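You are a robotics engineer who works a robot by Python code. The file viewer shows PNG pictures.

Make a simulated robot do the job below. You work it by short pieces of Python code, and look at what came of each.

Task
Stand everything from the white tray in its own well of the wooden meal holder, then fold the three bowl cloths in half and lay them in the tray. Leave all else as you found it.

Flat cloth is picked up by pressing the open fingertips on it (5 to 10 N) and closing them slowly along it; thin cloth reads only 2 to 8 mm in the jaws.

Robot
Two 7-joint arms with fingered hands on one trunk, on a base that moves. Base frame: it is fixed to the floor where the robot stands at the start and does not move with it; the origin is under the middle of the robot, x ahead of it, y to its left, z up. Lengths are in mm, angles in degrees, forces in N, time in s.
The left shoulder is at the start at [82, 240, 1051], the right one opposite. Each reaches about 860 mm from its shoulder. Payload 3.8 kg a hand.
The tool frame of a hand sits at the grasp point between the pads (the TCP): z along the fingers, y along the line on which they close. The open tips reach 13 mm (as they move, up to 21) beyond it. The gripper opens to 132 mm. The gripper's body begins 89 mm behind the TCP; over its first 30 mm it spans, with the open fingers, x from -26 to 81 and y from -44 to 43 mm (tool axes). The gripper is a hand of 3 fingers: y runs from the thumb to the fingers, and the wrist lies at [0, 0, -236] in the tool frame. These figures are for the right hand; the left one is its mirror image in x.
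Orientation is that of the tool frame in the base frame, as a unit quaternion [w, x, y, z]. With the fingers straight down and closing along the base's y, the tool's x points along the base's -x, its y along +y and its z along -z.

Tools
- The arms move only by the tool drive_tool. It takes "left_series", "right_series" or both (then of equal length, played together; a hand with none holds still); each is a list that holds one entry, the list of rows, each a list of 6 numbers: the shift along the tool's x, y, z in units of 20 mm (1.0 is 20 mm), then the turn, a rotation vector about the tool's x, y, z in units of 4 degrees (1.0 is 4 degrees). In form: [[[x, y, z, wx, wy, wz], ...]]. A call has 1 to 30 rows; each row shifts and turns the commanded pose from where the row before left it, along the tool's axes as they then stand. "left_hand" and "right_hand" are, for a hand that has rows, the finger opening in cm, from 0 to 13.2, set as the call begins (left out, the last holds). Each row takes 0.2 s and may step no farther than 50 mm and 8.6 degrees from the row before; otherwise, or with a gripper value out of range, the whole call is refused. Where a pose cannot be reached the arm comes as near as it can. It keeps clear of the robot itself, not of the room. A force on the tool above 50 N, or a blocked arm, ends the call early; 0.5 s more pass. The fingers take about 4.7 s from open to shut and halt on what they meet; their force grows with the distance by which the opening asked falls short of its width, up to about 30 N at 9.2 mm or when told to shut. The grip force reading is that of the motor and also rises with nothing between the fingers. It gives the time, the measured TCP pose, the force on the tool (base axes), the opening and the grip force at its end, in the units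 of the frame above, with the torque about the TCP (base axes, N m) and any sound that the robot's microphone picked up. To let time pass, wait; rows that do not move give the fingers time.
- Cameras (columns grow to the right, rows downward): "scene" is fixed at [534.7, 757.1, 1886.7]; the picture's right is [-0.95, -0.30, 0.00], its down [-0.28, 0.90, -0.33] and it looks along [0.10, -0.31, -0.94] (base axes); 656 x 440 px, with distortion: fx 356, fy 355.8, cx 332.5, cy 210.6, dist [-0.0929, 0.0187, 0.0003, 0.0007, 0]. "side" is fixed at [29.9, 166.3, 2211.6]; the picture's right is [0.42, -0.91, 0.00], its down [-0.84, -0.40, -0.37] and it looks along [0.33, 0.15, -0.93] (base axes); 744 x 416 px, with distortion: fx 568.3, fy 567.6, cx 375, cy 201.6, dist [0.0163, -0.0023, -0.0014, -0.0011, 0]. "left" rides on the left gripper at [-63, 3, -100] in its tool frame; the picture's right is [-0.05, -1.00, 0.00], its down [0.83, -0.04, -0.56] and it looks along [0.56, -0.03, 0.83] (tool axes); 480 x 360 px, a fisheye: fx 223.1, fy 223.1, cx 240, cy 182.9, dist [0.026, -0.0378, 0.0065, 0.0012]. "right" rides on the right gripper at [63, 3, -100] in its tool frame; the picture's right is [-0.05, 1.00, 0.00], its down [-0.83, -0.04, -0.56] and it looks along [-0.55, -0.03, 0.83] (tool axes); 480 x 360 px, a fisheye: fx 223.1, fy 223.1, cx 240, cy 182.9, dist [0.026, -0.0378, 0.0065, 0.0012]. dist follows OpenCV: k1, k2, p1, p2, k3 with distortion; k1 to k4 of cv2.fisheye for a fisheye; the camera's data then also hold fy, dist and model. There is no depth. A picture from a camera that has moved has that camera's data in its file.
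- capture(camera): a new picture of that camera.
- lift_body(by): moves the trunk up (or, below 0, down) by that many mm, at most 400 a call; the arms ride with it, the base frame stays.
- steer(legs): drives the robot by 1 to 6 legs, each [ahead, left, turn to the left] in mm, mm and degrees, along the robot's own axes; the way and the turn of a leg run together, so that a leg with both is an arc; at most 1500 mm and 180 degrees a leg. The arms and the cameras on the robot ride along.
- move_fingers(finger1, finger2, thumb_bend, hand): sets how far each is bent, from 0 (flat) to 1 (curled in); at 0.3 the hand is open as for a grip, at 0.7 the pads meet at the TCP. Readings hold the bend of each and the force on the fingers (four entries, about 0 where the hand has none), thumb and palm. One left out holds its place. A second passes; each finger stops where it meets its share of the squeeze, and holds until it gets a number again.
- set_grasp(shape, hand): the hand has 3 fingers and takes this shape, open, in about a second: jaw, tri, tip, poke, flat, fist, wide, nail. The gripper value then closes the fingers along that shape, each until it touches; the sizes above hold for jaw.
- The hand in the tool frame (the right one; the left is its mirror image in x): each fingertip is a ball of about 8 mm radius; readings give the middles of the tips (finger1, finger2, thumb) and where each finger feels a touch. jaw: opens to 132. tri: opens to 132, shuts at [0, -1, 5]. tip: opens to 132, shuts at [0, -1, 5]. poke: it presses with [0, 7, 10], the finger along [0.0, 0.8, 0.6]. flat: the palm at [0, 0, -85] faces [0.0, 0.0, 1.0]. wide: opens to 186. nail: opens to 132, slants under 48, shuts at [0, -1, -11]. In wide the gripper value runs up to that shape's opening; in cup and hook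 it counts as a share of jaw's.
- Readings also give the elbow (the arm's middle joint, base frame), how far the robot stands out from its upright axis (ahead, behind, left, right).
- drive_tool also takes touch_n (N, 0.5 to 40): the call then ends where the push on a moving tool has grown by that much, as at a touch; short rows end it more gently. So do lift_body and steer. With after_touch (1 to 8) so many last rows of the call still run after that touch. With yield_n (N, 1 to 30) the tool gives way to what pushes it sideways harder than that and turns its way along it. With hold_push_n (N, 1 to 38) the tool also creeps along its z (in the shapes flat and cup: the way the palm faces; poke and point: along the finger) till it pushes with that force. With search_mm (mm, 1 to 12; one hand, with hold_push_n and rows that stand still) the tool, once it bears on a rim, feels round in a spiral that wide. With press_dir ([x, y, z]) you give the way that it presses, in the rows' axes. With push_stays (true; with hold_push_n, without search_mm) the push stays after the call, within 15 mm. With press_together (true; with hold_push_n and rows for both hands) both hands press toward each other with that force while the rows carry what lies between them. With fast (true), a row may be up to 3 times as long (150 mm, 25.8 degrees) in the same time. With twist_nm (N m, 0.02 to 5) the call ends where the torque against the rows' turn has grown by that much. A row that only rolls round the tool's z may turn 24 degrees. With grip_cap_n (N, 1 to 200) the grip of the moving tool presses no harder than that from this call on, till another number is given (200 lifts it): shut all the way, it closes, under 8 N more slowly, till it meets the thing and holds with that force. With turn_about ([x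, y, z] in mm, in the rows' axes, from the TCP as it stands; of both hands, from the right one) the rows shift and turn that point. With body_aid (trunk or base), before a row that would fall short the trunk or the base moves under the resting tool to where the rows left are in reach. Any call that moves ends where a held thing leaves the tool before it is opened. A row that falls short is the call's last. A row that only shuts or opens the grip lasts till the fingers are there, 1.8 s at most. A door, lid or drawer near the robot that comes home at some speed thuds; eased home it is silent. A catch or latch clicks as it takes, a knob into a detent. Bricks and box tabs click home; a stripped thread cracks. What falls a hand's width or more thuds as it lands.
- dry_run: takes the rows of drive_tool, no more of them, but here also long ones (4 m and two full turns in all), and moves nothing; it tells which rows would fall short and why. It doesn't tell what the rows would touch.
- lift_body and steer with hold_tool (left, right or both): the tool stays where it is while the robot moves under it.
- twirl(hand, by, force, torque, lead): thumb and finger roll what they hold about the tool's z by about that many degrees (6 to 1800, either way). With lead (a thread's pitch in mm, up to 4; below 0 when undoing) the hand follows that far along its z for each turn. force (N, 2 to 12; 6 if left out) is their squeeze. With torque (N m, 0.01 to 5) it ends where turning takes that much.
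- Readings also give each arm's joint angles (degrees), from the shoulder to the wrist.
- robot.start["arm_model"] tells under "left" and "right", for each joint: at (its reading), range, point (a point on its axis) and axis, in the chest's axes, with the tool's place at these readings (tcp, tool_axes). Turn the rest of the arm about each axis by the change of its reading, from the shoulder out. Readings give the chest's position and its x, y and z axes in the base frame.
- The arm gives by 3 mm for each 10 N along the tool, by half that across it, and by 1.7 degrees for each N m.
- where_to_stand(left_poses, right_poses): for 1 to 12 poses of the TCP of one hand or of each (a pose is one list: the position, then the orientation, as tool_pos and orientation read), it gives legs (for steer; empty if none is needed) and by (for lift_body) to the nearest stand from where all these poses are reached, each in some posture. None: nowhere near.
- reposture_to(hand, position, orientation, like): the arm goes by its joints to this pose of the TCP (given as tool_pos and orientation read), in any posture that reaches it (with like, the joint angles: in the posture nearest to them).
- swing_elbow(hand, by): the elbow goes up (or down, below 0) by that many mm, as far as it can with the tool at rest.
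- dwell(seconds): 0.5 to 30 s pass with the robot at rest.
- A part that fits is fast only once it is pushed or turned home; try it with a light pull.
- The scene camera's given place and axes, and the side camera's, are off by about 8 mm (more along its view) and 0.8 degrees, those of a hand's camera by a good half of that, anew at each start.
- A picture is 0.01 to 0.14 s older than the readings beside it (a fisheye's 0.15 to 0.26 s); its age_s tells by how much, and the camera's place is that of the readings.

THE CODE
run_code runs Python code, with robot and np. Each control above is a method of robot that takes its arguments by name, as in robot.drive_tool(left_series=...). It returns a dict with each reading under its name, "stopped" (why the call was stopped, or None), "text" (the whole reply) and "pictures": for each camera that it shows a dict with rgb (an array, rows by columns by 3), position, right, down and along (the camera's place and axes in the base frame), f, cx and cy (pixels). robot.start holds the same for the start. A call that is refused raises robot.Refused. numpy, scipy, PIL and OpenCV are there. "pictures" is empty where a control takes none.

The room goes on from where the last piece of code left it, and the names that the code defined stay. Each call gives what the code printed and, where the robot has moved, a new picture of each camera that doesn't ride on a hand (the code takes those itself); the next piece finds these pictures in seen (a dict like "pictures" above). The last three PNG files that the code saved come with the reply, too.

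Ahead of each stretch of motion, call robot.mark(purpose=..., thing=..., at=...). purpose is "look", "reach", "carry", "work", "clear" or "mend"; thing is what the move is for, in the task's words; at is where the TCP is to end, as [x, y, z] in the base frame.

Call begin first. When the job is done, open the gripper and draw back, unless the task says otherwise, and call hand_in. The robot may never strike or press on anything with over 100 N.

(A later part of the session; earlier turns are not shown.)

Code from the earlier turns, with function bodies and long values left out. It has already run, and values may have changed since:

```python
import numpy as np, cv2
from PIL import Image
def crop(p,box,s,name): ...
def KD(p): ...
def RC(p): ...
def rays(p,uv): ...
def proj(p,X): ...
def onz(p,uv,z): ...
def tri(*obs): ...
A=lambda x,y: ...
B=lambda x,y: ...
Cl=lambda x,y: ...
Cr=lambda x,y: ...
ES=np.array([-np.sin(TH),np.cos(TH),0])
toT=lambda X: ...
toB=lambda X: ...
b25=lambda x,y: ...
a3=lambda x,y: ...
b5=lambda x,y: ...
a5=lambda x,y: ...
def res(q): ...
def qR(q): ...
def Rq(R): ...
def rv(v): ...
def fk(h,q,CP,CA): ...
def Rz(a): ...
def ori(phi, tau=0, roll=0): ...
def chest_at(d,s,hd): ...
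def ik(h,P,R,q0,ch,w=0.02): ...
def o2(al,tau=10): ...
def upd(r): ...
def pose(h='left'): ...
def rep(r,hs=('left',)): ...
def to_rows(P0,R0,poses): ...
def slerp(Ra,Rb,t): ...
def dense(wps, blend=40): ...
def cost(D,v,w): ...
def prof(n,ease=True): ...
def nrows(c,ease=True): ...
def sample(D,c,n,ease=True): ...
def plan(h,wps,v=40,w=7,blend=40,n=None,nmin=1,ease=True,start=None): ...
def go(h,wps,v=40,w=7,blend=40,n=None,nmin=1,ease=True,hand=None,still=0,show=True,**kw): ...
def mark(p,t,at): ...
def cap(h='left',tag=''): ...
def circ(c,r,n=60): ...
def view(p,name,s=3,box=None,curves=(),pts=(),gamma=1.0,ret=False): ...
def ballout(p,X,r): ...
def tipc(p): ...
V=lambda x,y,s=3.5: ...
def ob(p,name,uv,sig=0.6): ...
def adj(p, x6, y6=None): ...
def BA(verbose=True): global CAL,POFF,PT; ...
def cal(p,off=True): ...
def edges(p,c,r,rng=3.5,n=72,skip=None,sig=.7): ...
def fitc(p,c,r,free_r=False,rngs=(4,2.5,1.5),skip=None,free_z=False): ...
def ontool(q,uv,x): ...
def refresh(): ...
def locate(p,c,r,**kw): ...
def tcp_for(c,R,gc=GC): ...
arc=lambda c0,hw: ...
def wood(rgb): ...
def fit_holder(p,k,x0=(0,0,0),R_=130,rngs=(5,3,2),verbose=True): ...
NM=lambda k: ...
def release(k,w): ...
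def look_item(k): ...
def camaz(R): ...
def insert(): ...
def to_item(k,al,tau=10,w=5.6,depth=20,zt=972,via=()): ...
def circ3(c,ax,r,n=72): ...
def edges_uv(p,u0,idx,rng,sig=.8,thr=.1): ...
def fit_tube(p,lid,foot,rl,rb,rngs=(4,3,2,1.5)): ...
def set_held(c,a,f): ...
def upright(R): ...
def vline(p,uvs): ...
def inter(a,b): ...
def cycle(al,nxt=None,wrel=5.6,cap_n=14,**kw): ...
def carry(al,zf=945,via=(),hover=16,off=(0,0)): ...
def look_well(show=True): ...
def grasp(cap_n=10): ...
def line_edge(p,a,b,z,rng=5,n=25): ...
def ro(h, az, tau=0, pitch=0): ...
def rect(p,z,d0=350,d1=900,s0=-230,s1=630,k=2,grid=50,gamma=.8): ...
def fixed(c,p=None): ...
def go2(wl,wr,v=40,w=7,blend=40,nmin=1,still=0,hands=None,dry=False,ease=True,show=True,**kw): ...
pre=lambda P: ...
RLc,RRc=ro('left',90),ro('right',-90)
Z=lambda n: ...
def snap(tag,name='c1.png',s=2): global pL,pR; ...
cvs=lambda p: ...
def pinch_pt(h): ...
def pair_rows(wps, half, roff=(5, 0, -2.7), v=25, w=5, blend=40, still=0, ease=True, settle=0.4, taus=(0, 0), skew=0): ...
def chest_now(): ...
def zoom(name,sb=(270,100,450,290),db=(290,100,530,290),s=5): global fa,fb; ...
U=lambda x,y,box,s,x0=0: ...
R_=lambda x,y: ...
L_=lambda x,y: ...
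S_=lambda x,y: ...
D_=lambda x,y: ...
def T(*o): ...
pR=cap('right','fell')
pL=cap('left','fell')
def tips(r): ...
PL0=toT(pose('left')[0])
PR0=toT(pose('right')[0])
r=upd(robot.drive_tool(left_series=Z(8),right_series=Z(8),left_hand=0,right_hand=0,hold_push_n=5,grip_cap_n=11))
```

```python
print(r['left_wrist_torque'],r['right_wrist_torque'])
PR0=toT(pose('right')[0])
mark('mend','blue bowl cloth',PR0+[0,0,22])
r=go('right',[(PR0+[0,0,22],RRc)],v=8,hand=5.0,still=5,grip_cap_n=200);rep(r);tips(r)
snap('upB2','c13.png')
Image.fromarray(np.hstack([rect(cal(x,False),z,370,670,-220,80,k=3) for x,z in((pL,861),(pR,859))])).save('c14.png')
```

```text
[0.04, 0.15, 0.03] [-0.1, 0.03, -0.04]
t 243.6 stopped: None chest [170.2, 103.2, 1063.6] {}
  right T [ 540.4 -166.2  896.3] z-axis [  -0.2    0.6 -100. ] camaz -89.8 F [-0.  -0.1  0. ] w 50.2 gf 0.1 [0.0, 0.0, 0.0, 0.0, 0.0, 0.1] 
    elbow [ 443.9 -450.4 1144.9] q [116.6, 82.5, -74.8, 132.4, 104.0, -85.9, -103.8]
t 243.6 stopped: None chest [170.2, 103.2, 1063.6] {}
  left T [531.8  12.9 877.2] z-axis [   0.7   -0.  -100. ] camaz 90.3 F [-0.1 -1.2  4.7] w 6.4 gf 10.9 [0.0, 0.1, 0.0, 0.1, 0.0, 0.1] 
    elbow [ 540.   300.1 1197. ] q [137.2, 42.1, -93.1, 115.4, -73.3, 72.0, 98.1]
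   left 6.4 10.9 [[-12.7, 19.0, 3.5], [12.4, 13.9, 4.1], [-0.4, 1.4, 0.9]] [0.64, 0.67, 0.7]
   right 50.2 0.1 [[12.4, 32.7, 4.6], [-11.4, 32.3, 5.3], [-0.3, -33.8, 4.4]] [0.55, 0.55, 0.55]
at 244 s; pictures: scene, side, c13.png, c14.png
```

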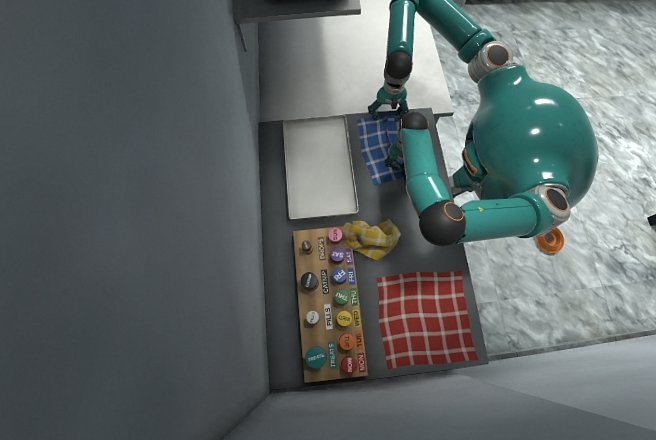

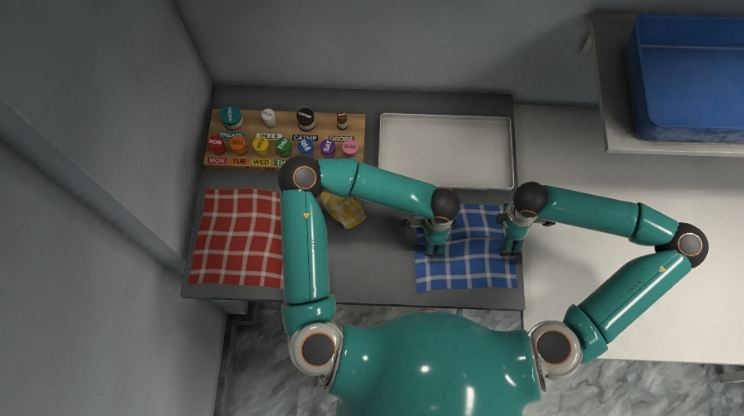

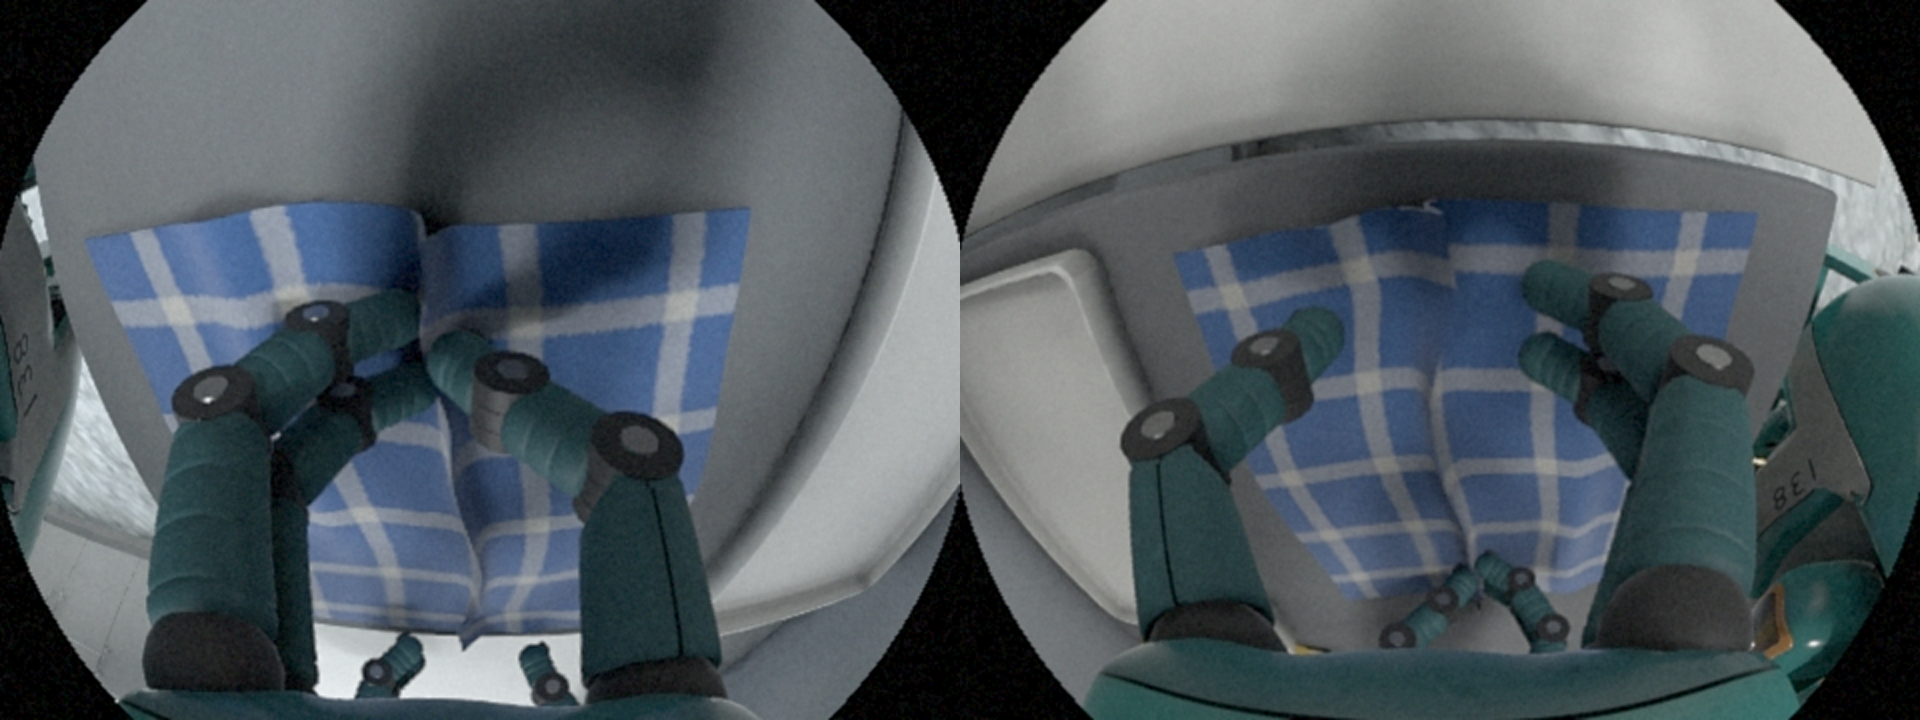

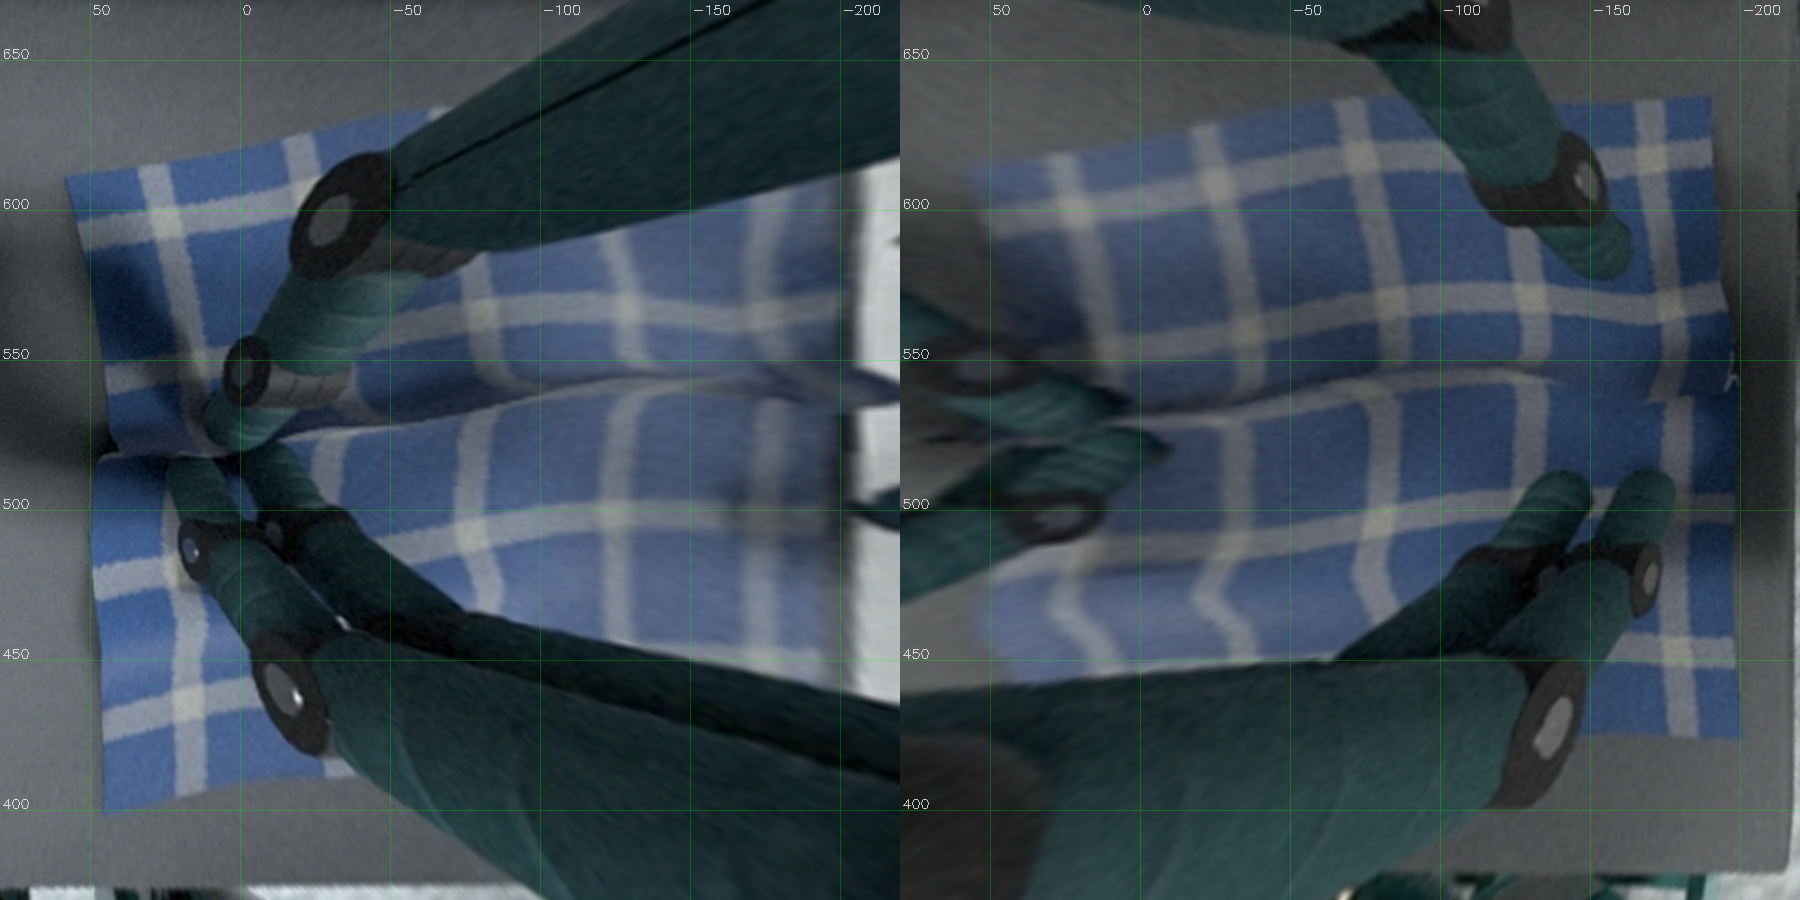

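```python
Rr2=rv(ES*np.radians(1.5))@RRc   # far side (thumb) a little lower
print(toT(Rr2[:,1])*100)
mark('mend','blue bowl cloth',(543.5,-166,876))
r=upd(robot.drive_tool(right_series=Z(1),right_hand=2.6))
r=go('right',[((543.5,-166,886),Rr2),((543.5,-166,878),Rr2)],v=8,blend=3,show=False)
r=upd(robot.drive_tool(right_series=Z(4),hold_push_n=5));rep(r,('right',));print(toT(r['right_wrist_torque'])*100)
pq=cap('right','pre')
r=upd(robot.drive_tool(right_series=Z(6),right_hand=0,hold_push_n=5,grip_cap_n=11));rep(r,('right',));tips(r);print(toT(r['right_wrist_torque'])*100)
snap('pinchB3','c15.png')
Image.fromarray(np.hstack([view(x,'',5,box=(160,80,340,320),gamma=.6,ret=True) for x in(pq,pR)])).save('c16.png')
```

```text
[-100.    -0.     2.6]
t 247.1 stopped: None chest [170.0, 103.1, 1063.7] {}
  right T [ 543.6 -166.4  875. ] z-axis [  -2.1   -0.2 -100. ] camaz -89.8 F [ 0.1 -0.4  5. ] w 26.6 gf 0.2 [0.0, 0.0, 0.1, 0.0, 0.0, 0.1] 
    elbow [ 450.5 -447.7 1135. ] q [113.9, 81.0, -76.1, 131.6, 101.4, -84.8, -103.9]
[-2.  -4.6 -1. ]
t 250.7 stopped: None chest [170.0, 103.1, 1063.7] {}
  right T [ 543.  -166.4  873.5] z-axis [  -2.2    0.  -100. ] camaz -89.8 F [-0.2 -0.6  4.8] w 5.8 gf 10.6 [0.1, 0.0, 0.1, 0.0, 0.1, 0.0] 
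    elbow [ 450.4 -447.5 1134.1] q [113.7, 80.9, -76.2, 131.6, 101.2, -84.6, -103.9]
   left 6.4 11.1 [[-11.8, 18.0, 4.1], [12.4, 13.9, 4.1], [-0.4, 1.4, 0.9]] [0.64, 0.67, 0.7]
   right 5.8 10.6 [[11.7, 3.0, 2.7], [-11.4, -0.4, 4.7], [0.3, -12.2, 2.1]] [0.73, 0.73, 0.66]
[4.5 0.3 1. ]
at 251 s; pictures: scene, side, c15.png, c16.png
```

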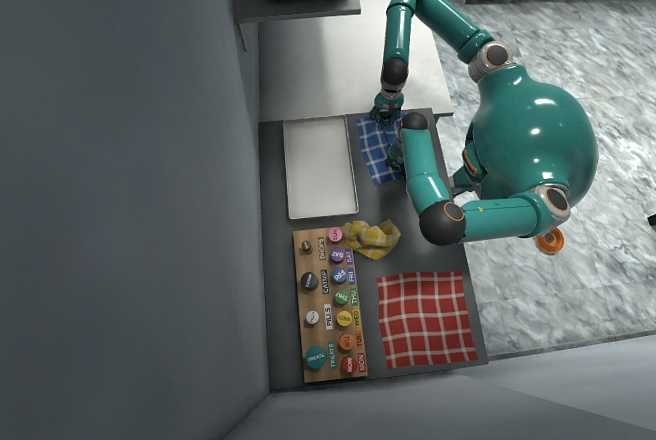

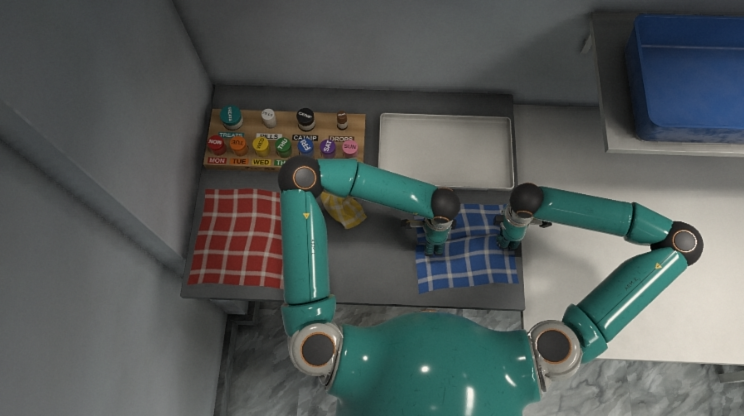

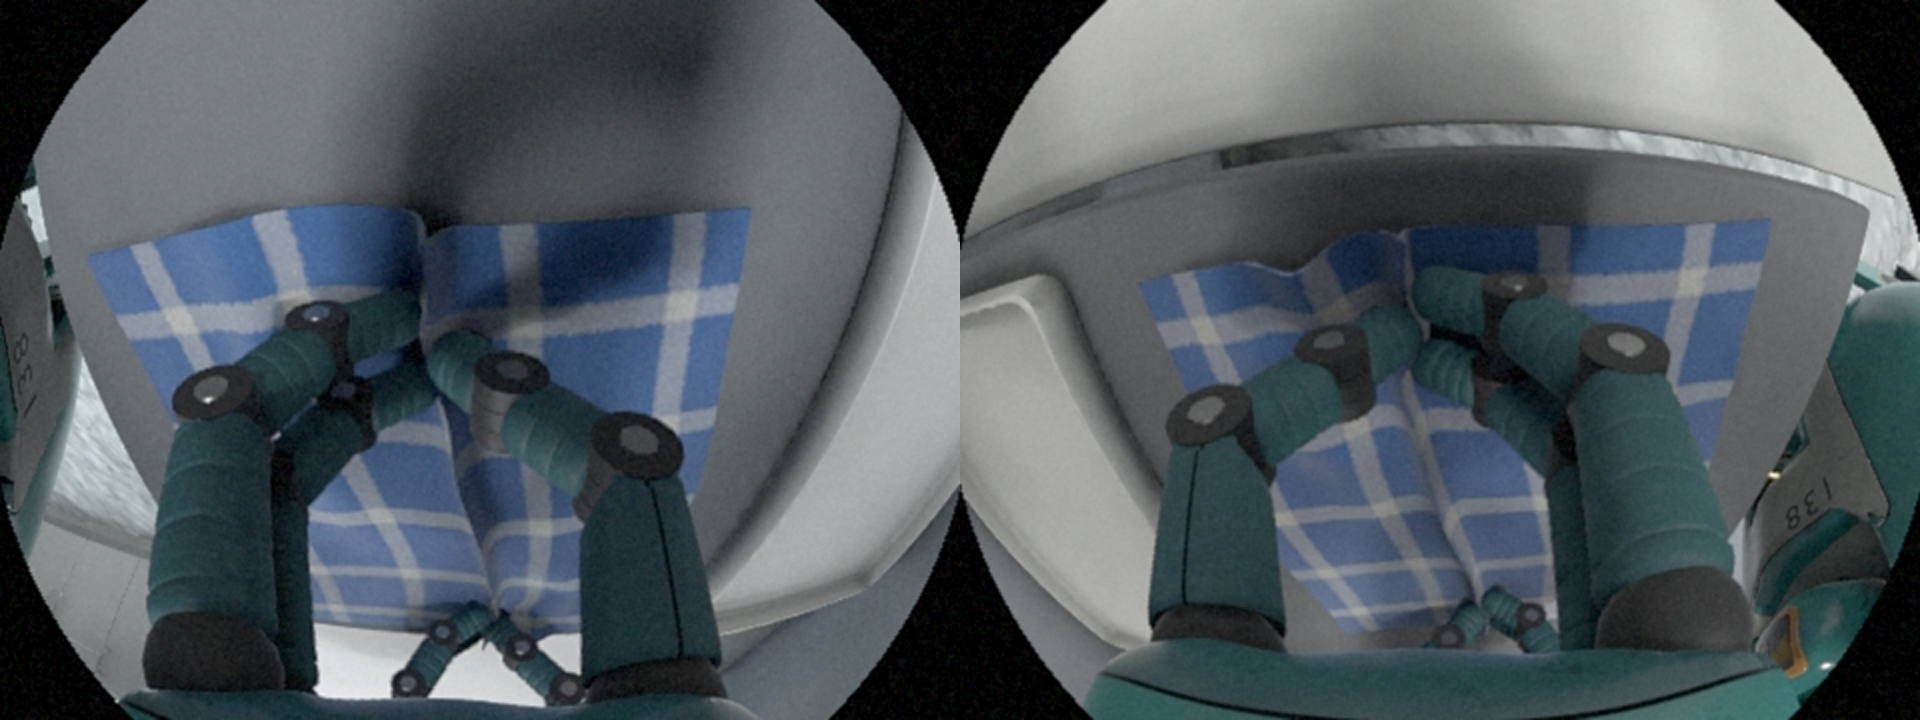

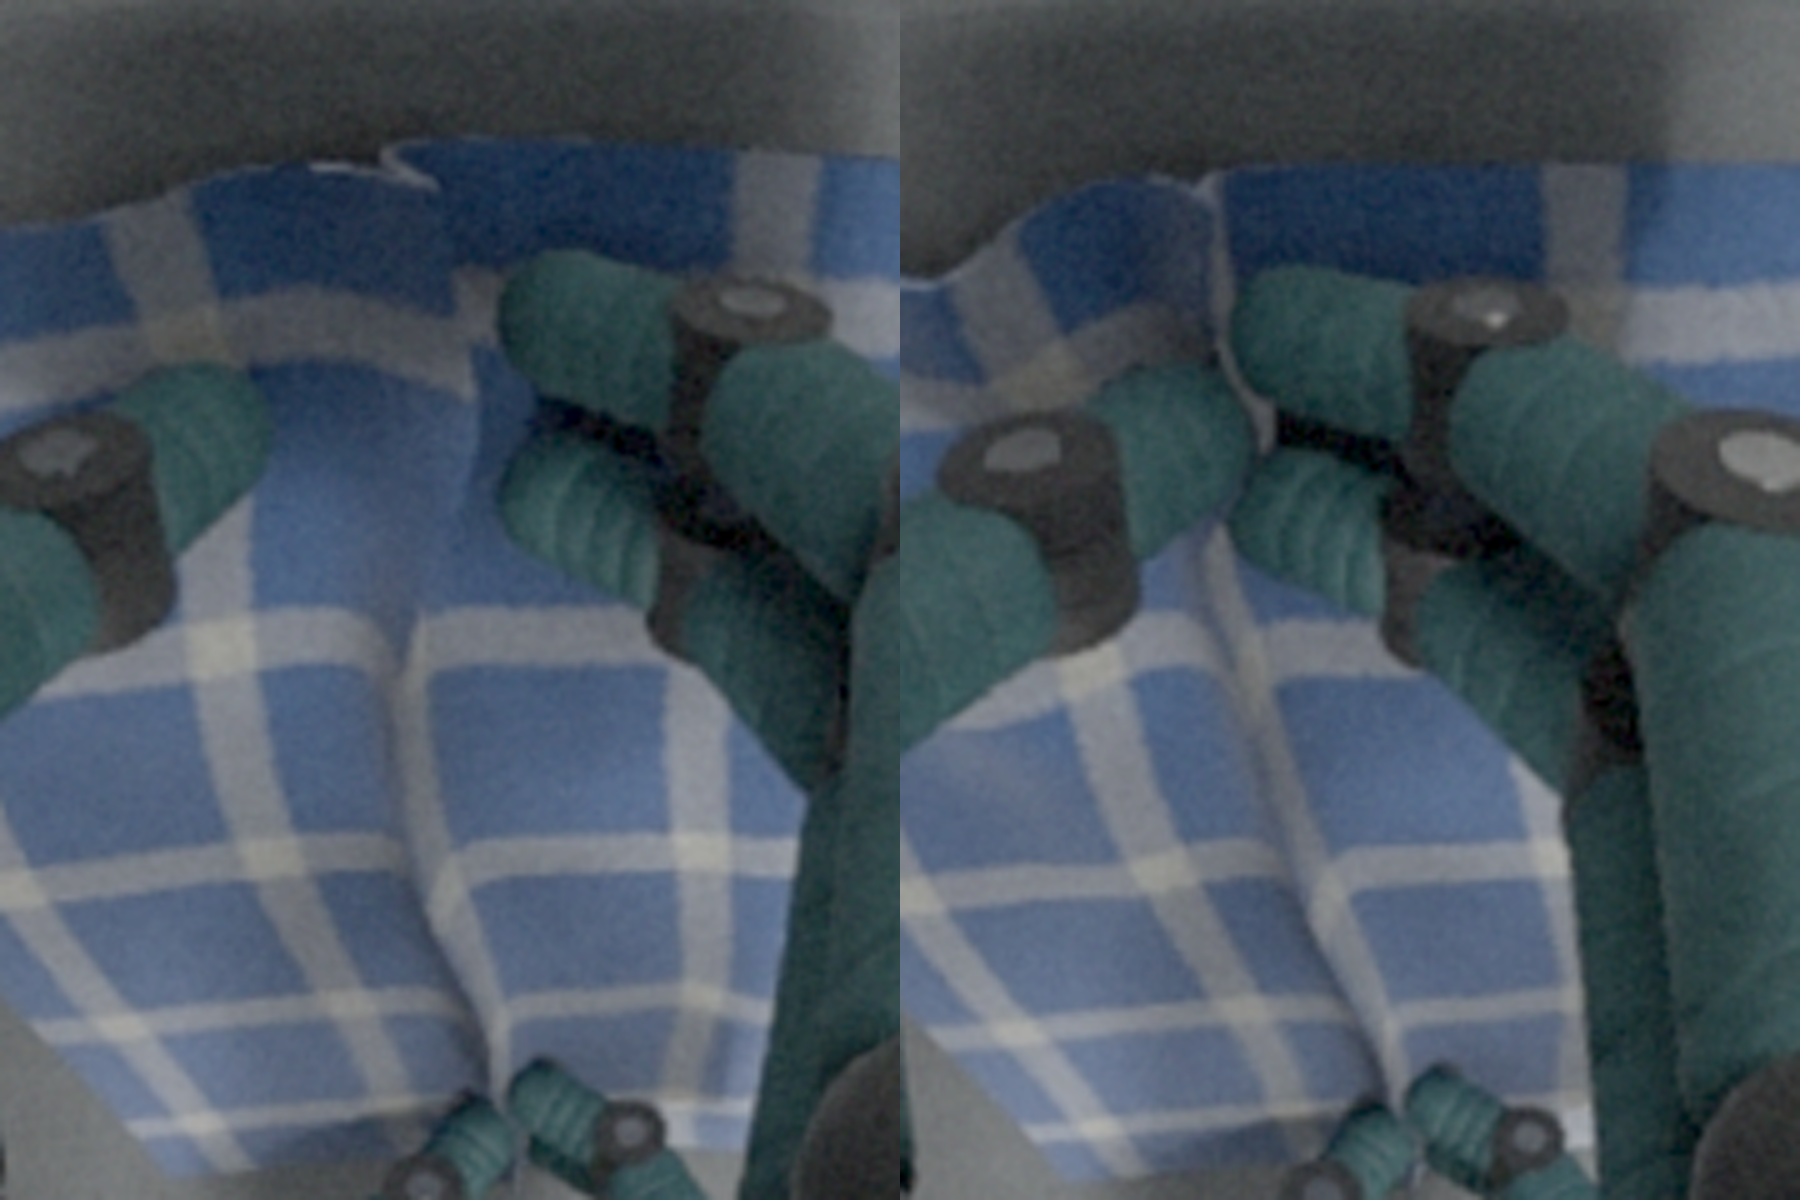

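```python
import inspect
print(pose('left')[0], pose('right')[0])
print(pinch_pt('left'), pinch_pt('right'))
```

```text
[484.1 220.4 877.2] [564.7  60.  873.5]
[0.  8.7 3. ] [ 0.  -5.4  3. ]
at 251 s; pictures: none, as the robot has not moved
```

```python
fa=fixed('scene');fb=fixed('side')
view(fa,'c1_scene.png',2);view(fb,'c1_side.png',2)
for h in('left','right'):
    P,R=pose(h);print(h,toT(P+R@pinch_pt(h)))
rows=pair_rows([((538,-77,960),3),((560,-65,1024),10),((720,-20,1024),25),((855,-20,1020),38),((855,-20,988),38),((722,-20,886),20)],85,v=25,w=5)
print(len(rows['left_series'][0]))
```

```text
left [523.1  12.8 874.1]
right [ 548.3 -166.3  870.4]
27
at 251 s; pictures: c1_scene.png, c1_side.png
```

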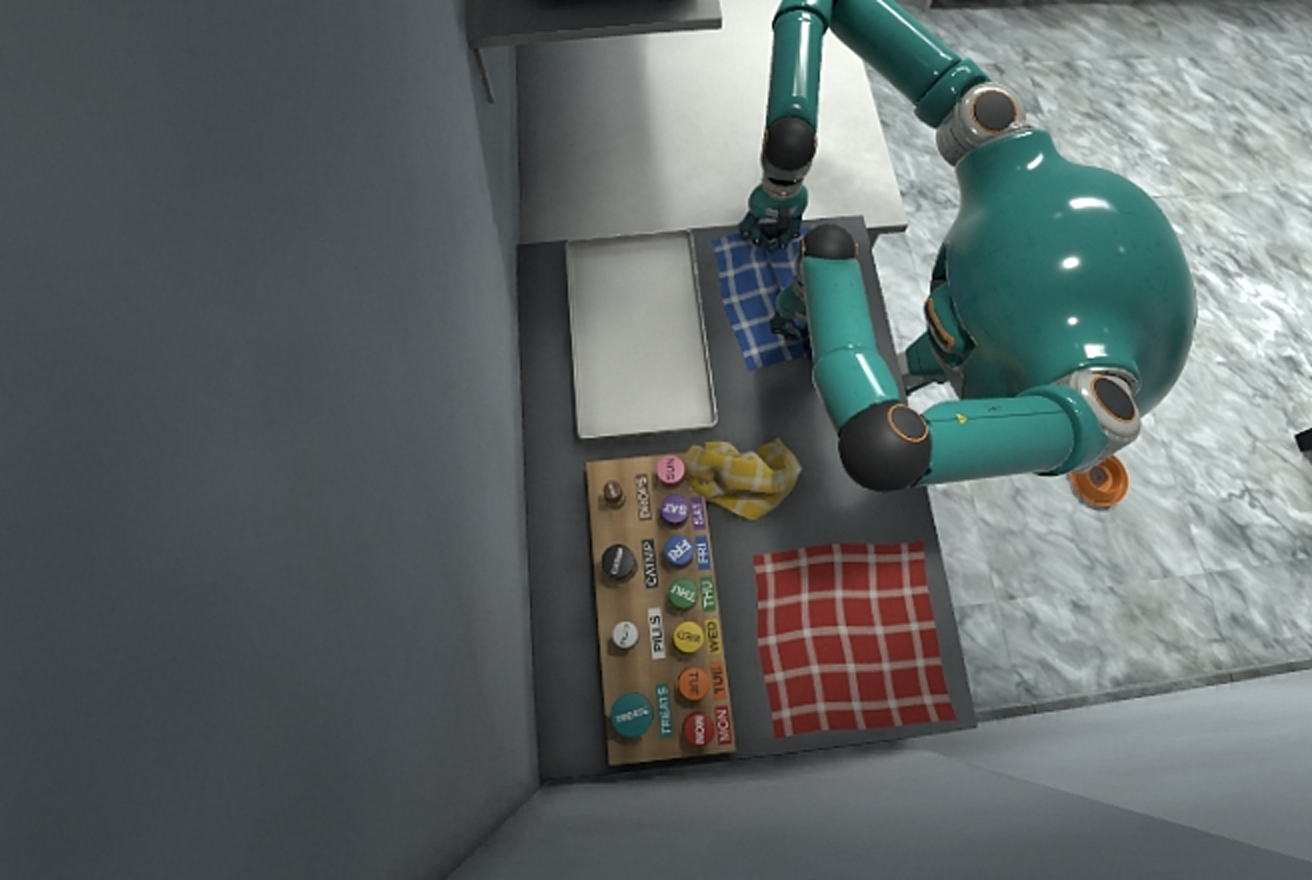

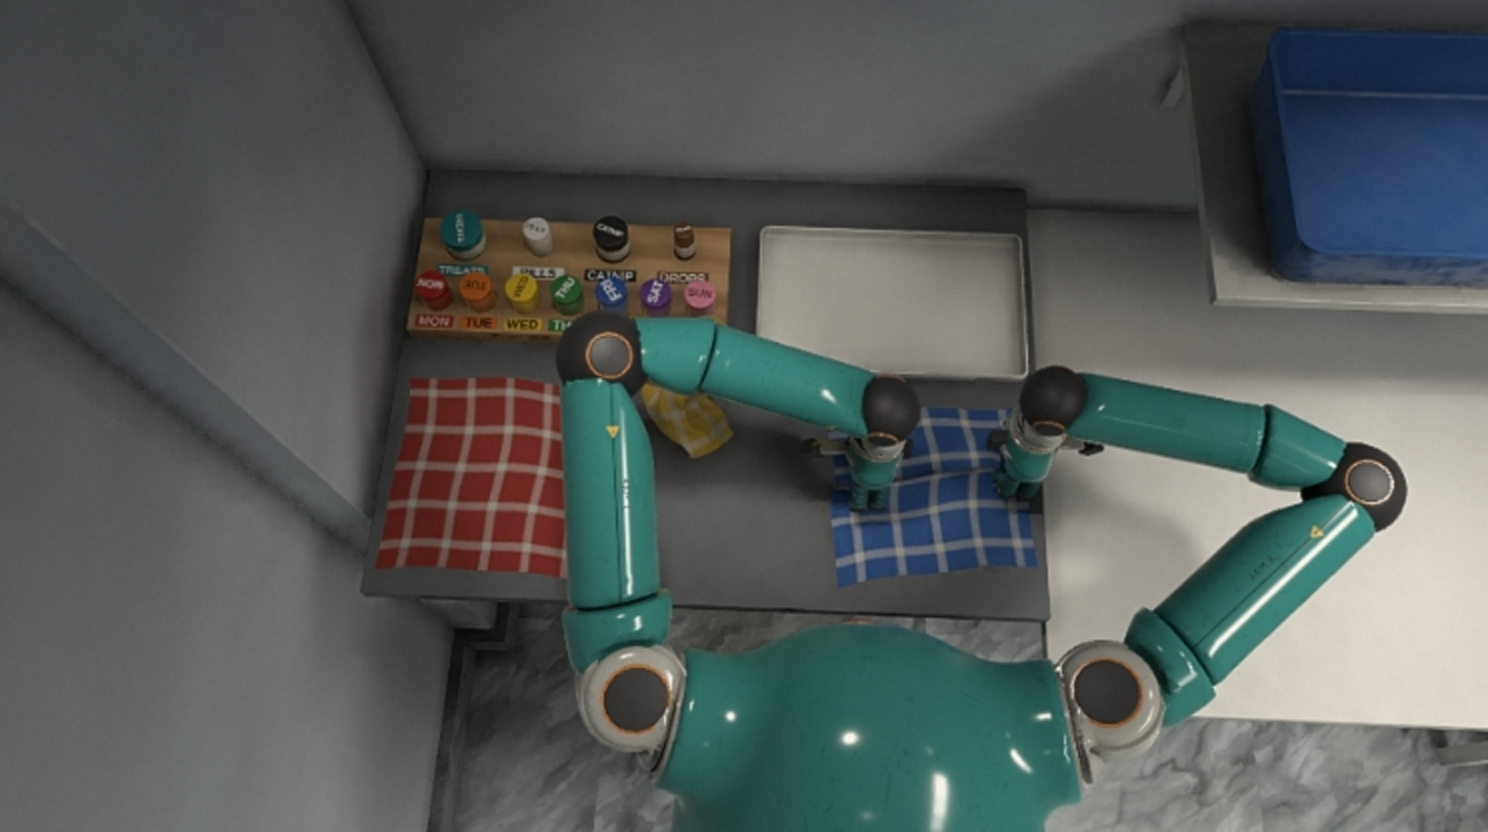

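```python
print(robot.dry_run(**rows)['text'])
```

```text
every row is in reach
left fingertips at the last pose, as now bent (base frame): [[627.0, 351.0, 879.0], [639.0, 331.0, 881.0], [645.0, 346.0, 888.0]]
right fingertips at the last pose, as now bent (base frame): [[708.0, 175.0, 878.0], [701.0, 198.0, 878.0], [716.0, 191.0, 884.0]]
at 251 s; pictures: scene, side
```

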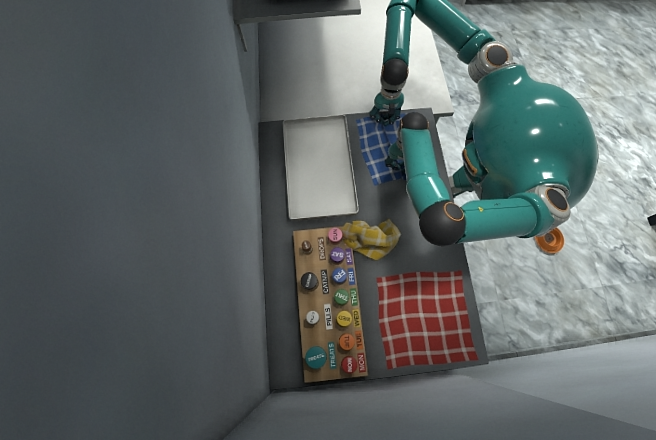

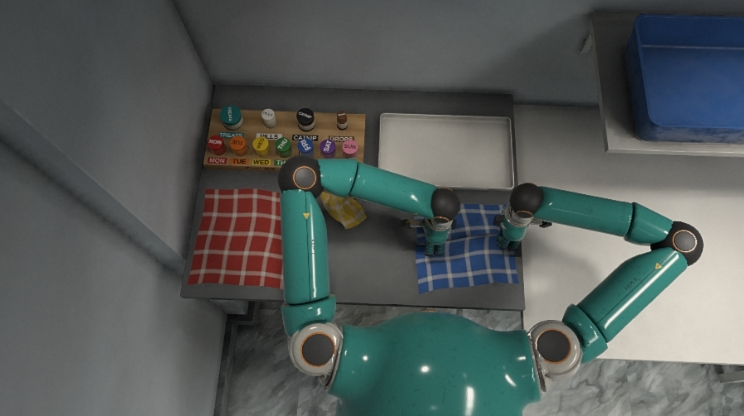

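```python
def held(r,lim=1.5): return r['left_grip_width']>lim and r['right_grip_width']>lim
def short(r):
    print('t',r.get('clock'),r['stopped'],[(h,toT(pose(h)[0]),r[h+'_grip_width'],r[h+'_finger_force'],toT(r[h+'_force'])) for h in('left','right')])
mark('work','blue bowl cloth',(536,-77,925))
r=upd(robot.drive_tool(**pair_rows([((534,-77,925),1)],86,v=14,w=4,settle=.8)));short(r)
if held(r):
    mark('carry','blue bowl cloth',(855,-20,990))
    r=upd(robot.drive_tool(**pair_rows([((545,-72,1022),8),((720,-20,1026),25),((855,-20,1022),38),((855,-20,990),38)],86,v=27,w=5)));short(r)
    sA=dict(r['pictures'])
    if held(r):
        mark('work','blue bowl cloth',(722,-20,886))
        r=upd(robot.drive_tool(**pair_rows([((722,-20,886),20)],86,v=13,w=4,still=1)));short(r)
snap('lay','c2.png');zoom('c2z.png')
```

```text
t 252.3 None [('left', array([543.5,   9.3, 925.8]), 3.8, 11.5, array([ 0.2, -0.5, -0.2])), ('right', array([ 534.4, -162.7,  923.3]), 4.5, 11.0, array([-0.1,  0.1, -0.3]))]
t 256.4 None [('left', array([859.4,  64.9, 997.5]), 1.9, 11.1, array([ 0.3, -0. , -0.2])), ('right', array([ 852.7, -105.7,  987.3]), 3.8, 11.7, array([ 0.5, -0. , -0.1]))]
t 260.0 None [('left', array([728.7,  65.4, 891.4]), 1.9, 11.0, array([ 0.6, -0.2,  0.1])), ('right', array([ 720.8, -105.9,  885. ]), 2.9, 11.4, array([ 0.5, -0.2,  0.3]))]
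at 260 s; pictures: scene, side, c2.png
```

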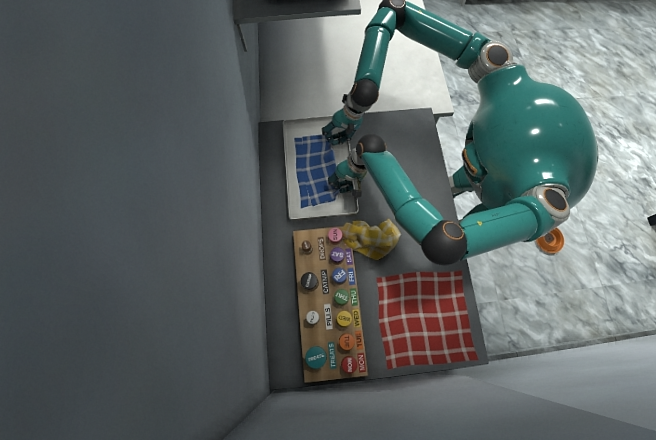

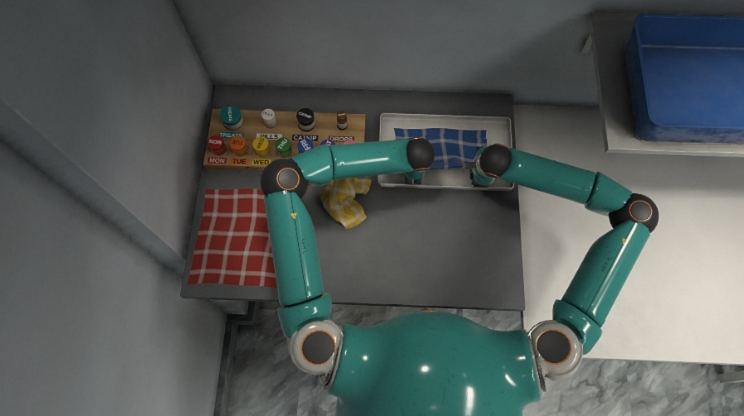

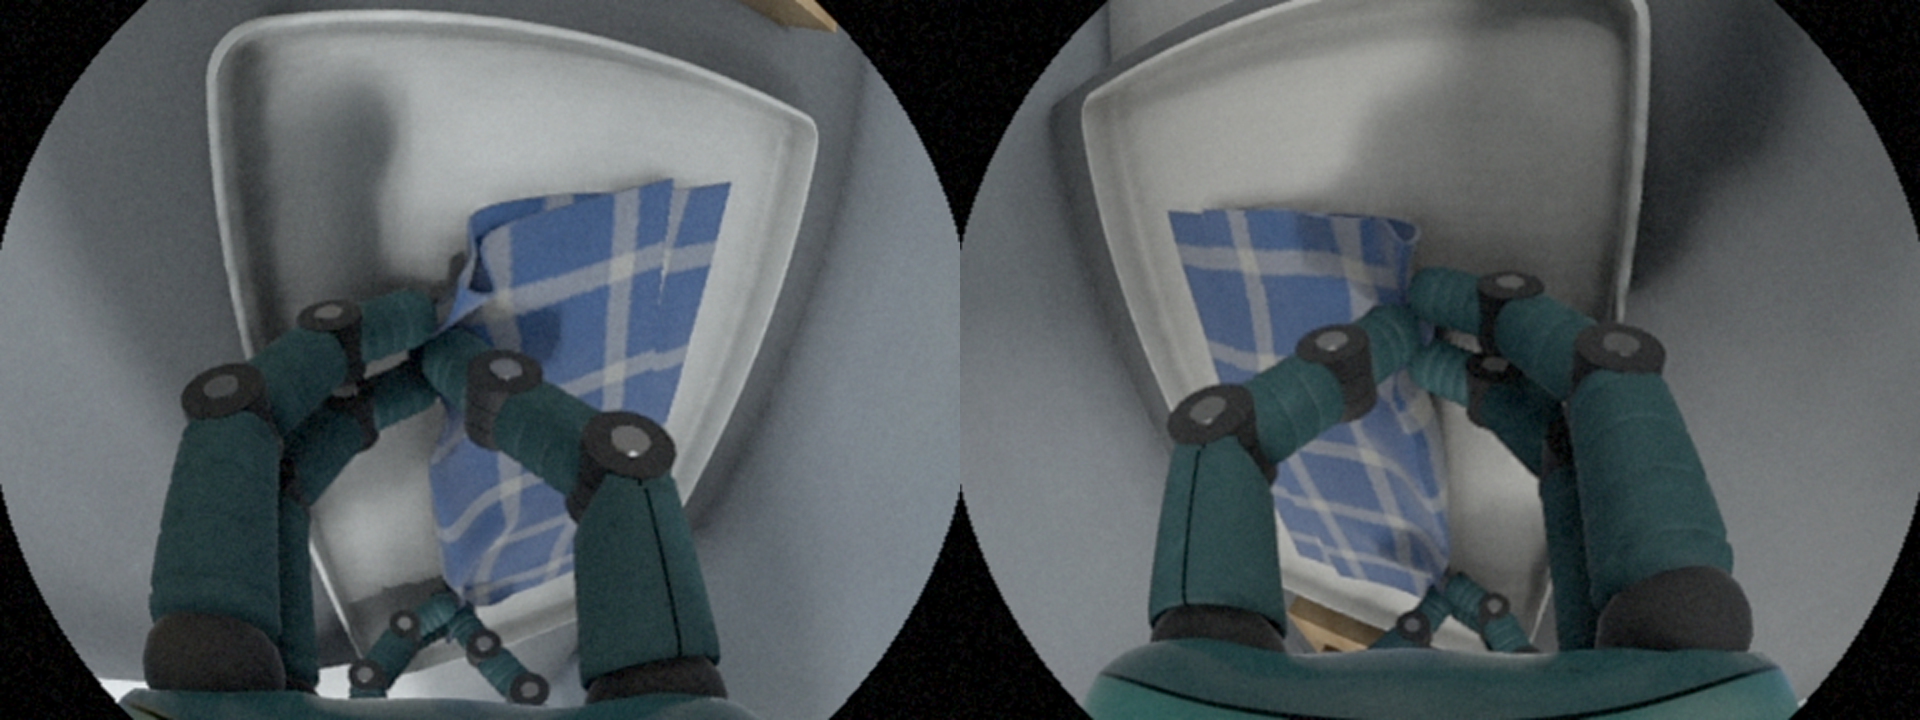

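```python
a=rect(cal(pL,False),863,660,900,-200,170,k=3);b=rect(cal(pR,False),861,660,900,-200,170,k=3)
Image.fromarray(np.vstack([a,b])).save('c3.png')
a=rect(fa,856,660,900,-200,170,k=3);b=rect(fb,856,660,900,-200,170,k=3)
Image.fromarray(np.vstack([a,b])).save('c3b.png')
```

```text
at 260 s; pictures: c3.png, c3b.png
```

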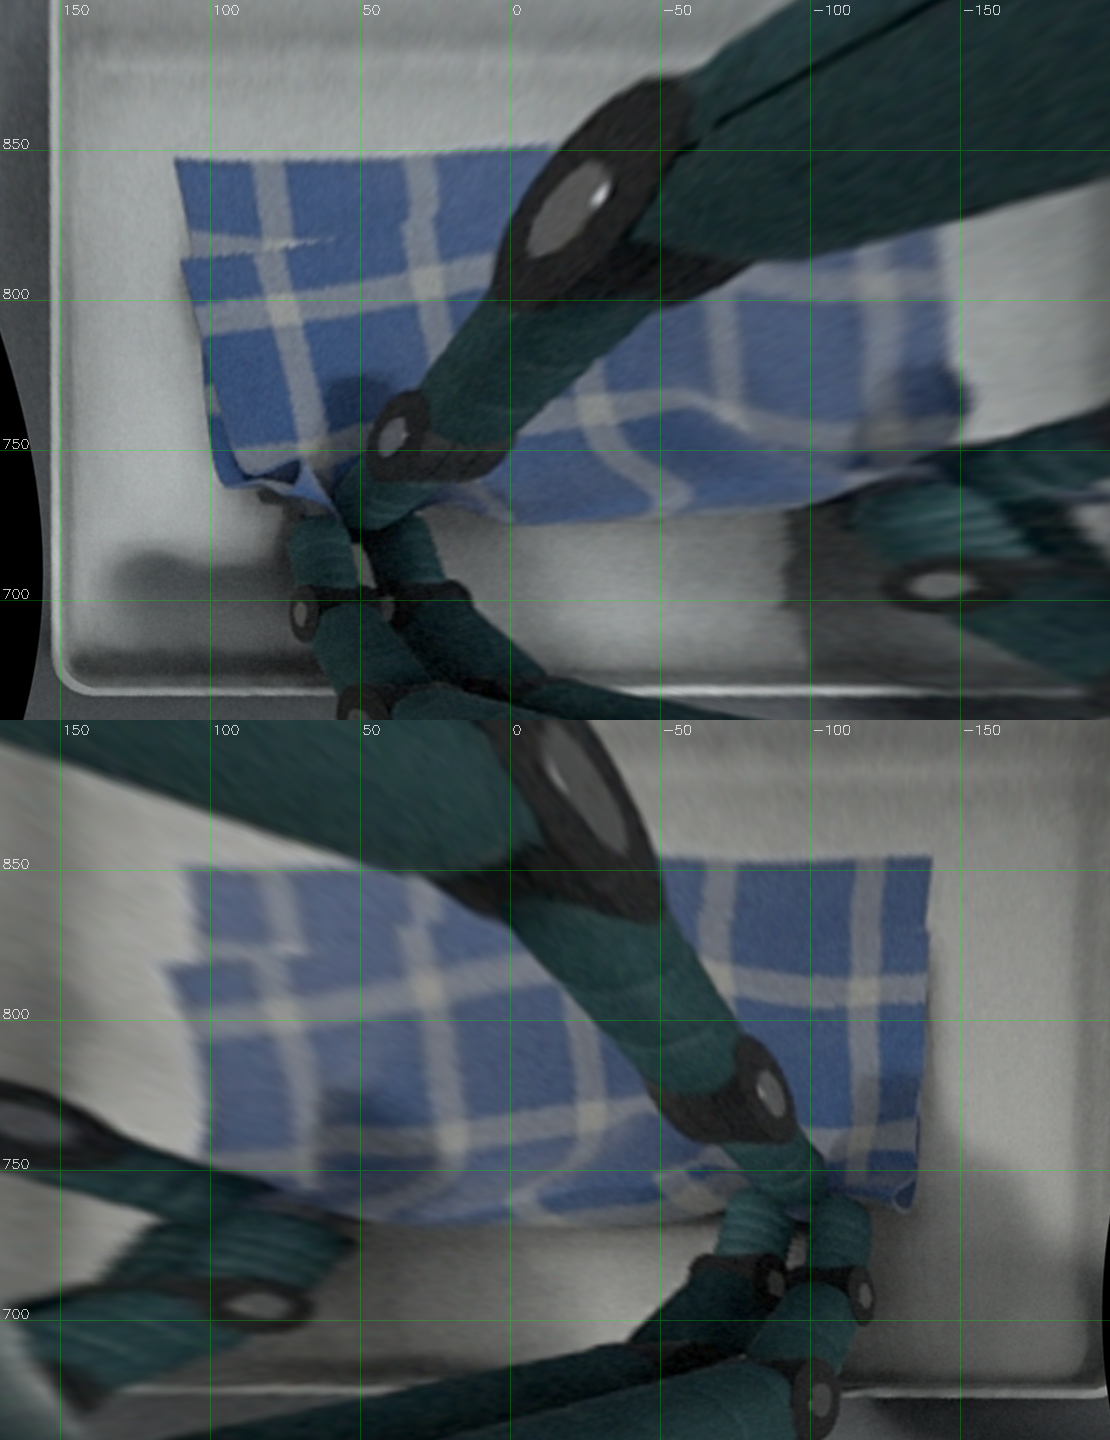

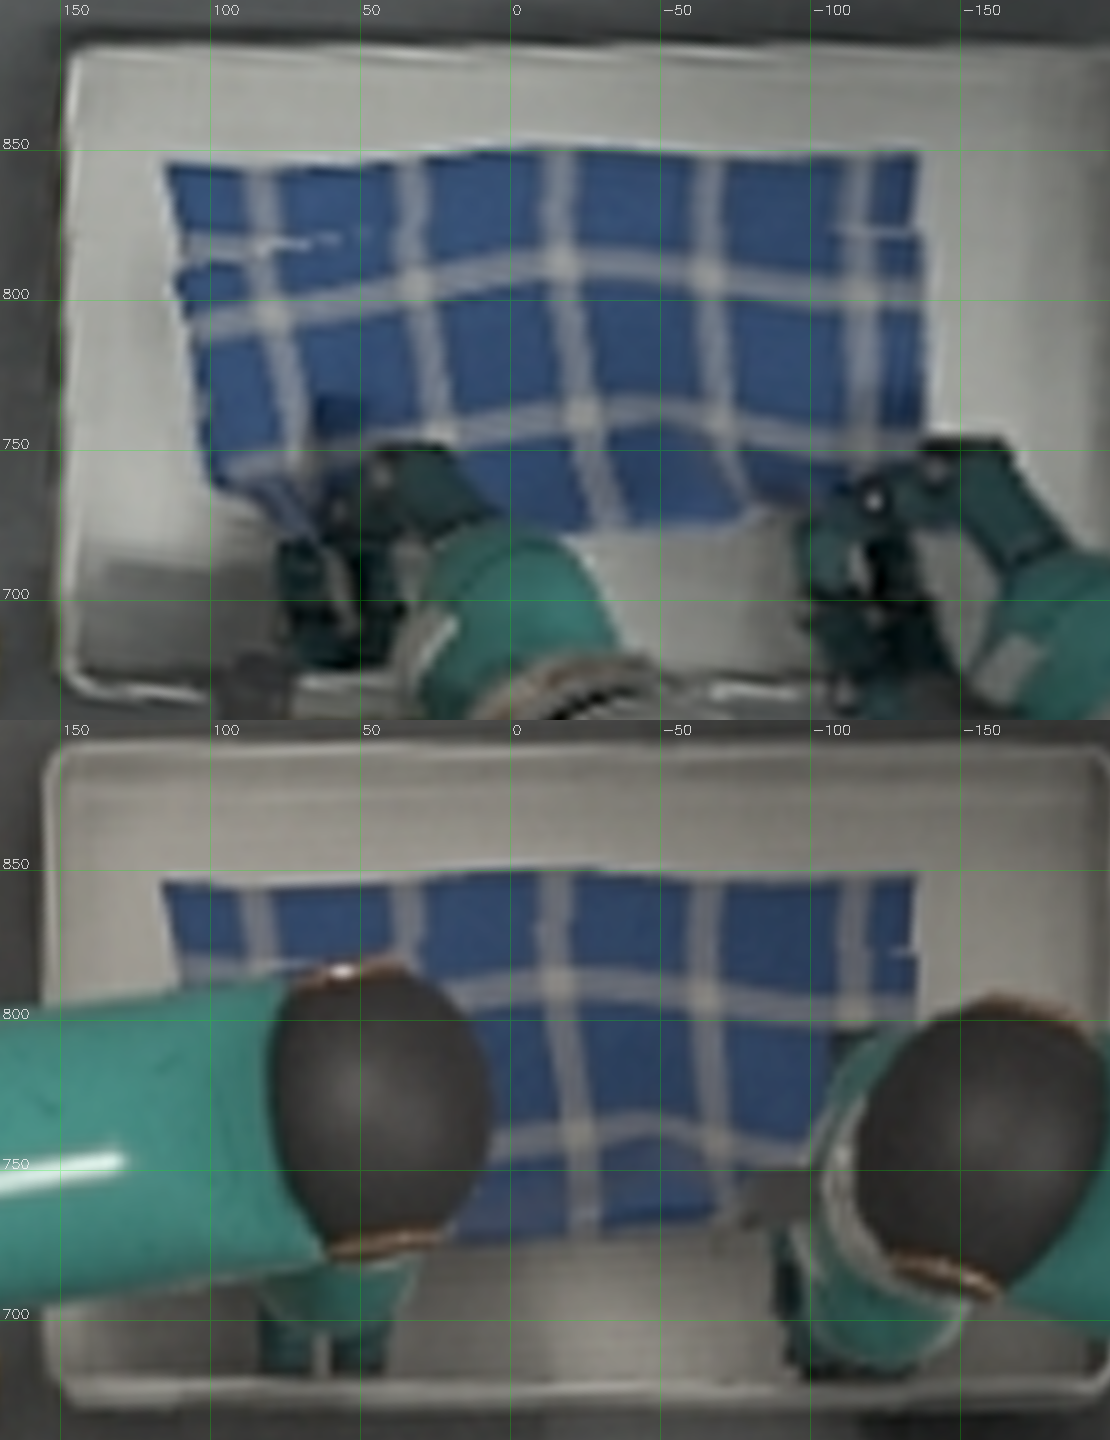

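```python
mark('work','blue bowl cloth',(746,-20,886))
r=upd(robot.drive_tool(**pair_rows([((734,-20,891),20),((746,-20,886),20)],86,v=6,w=4,blend=8,still=2,skew=3,settle=1)));short(r)
snap('lay2','c4.png');zoom('c4z.png')
a=rect(cal(pL,False),863,660,900,-200,170,k=3);b=rect(fa,856,660,900,-200,170,k=3)
Image.fromarray(np.vstack([a,b])).save('c4r.png')
```

```text
t 261.6 None [('left', array([755.7,  65.1, 890.9]), 2.2, 10.9, array([-0.4, -0.2,  0. ])), ('right', array([ 741.7, -106.2,  884.2]), 2.9, 10.8, array([1.4, 0.4, 1.6]))]
at 262 s; pictures: scene, side, c4.png, c4r.png
```

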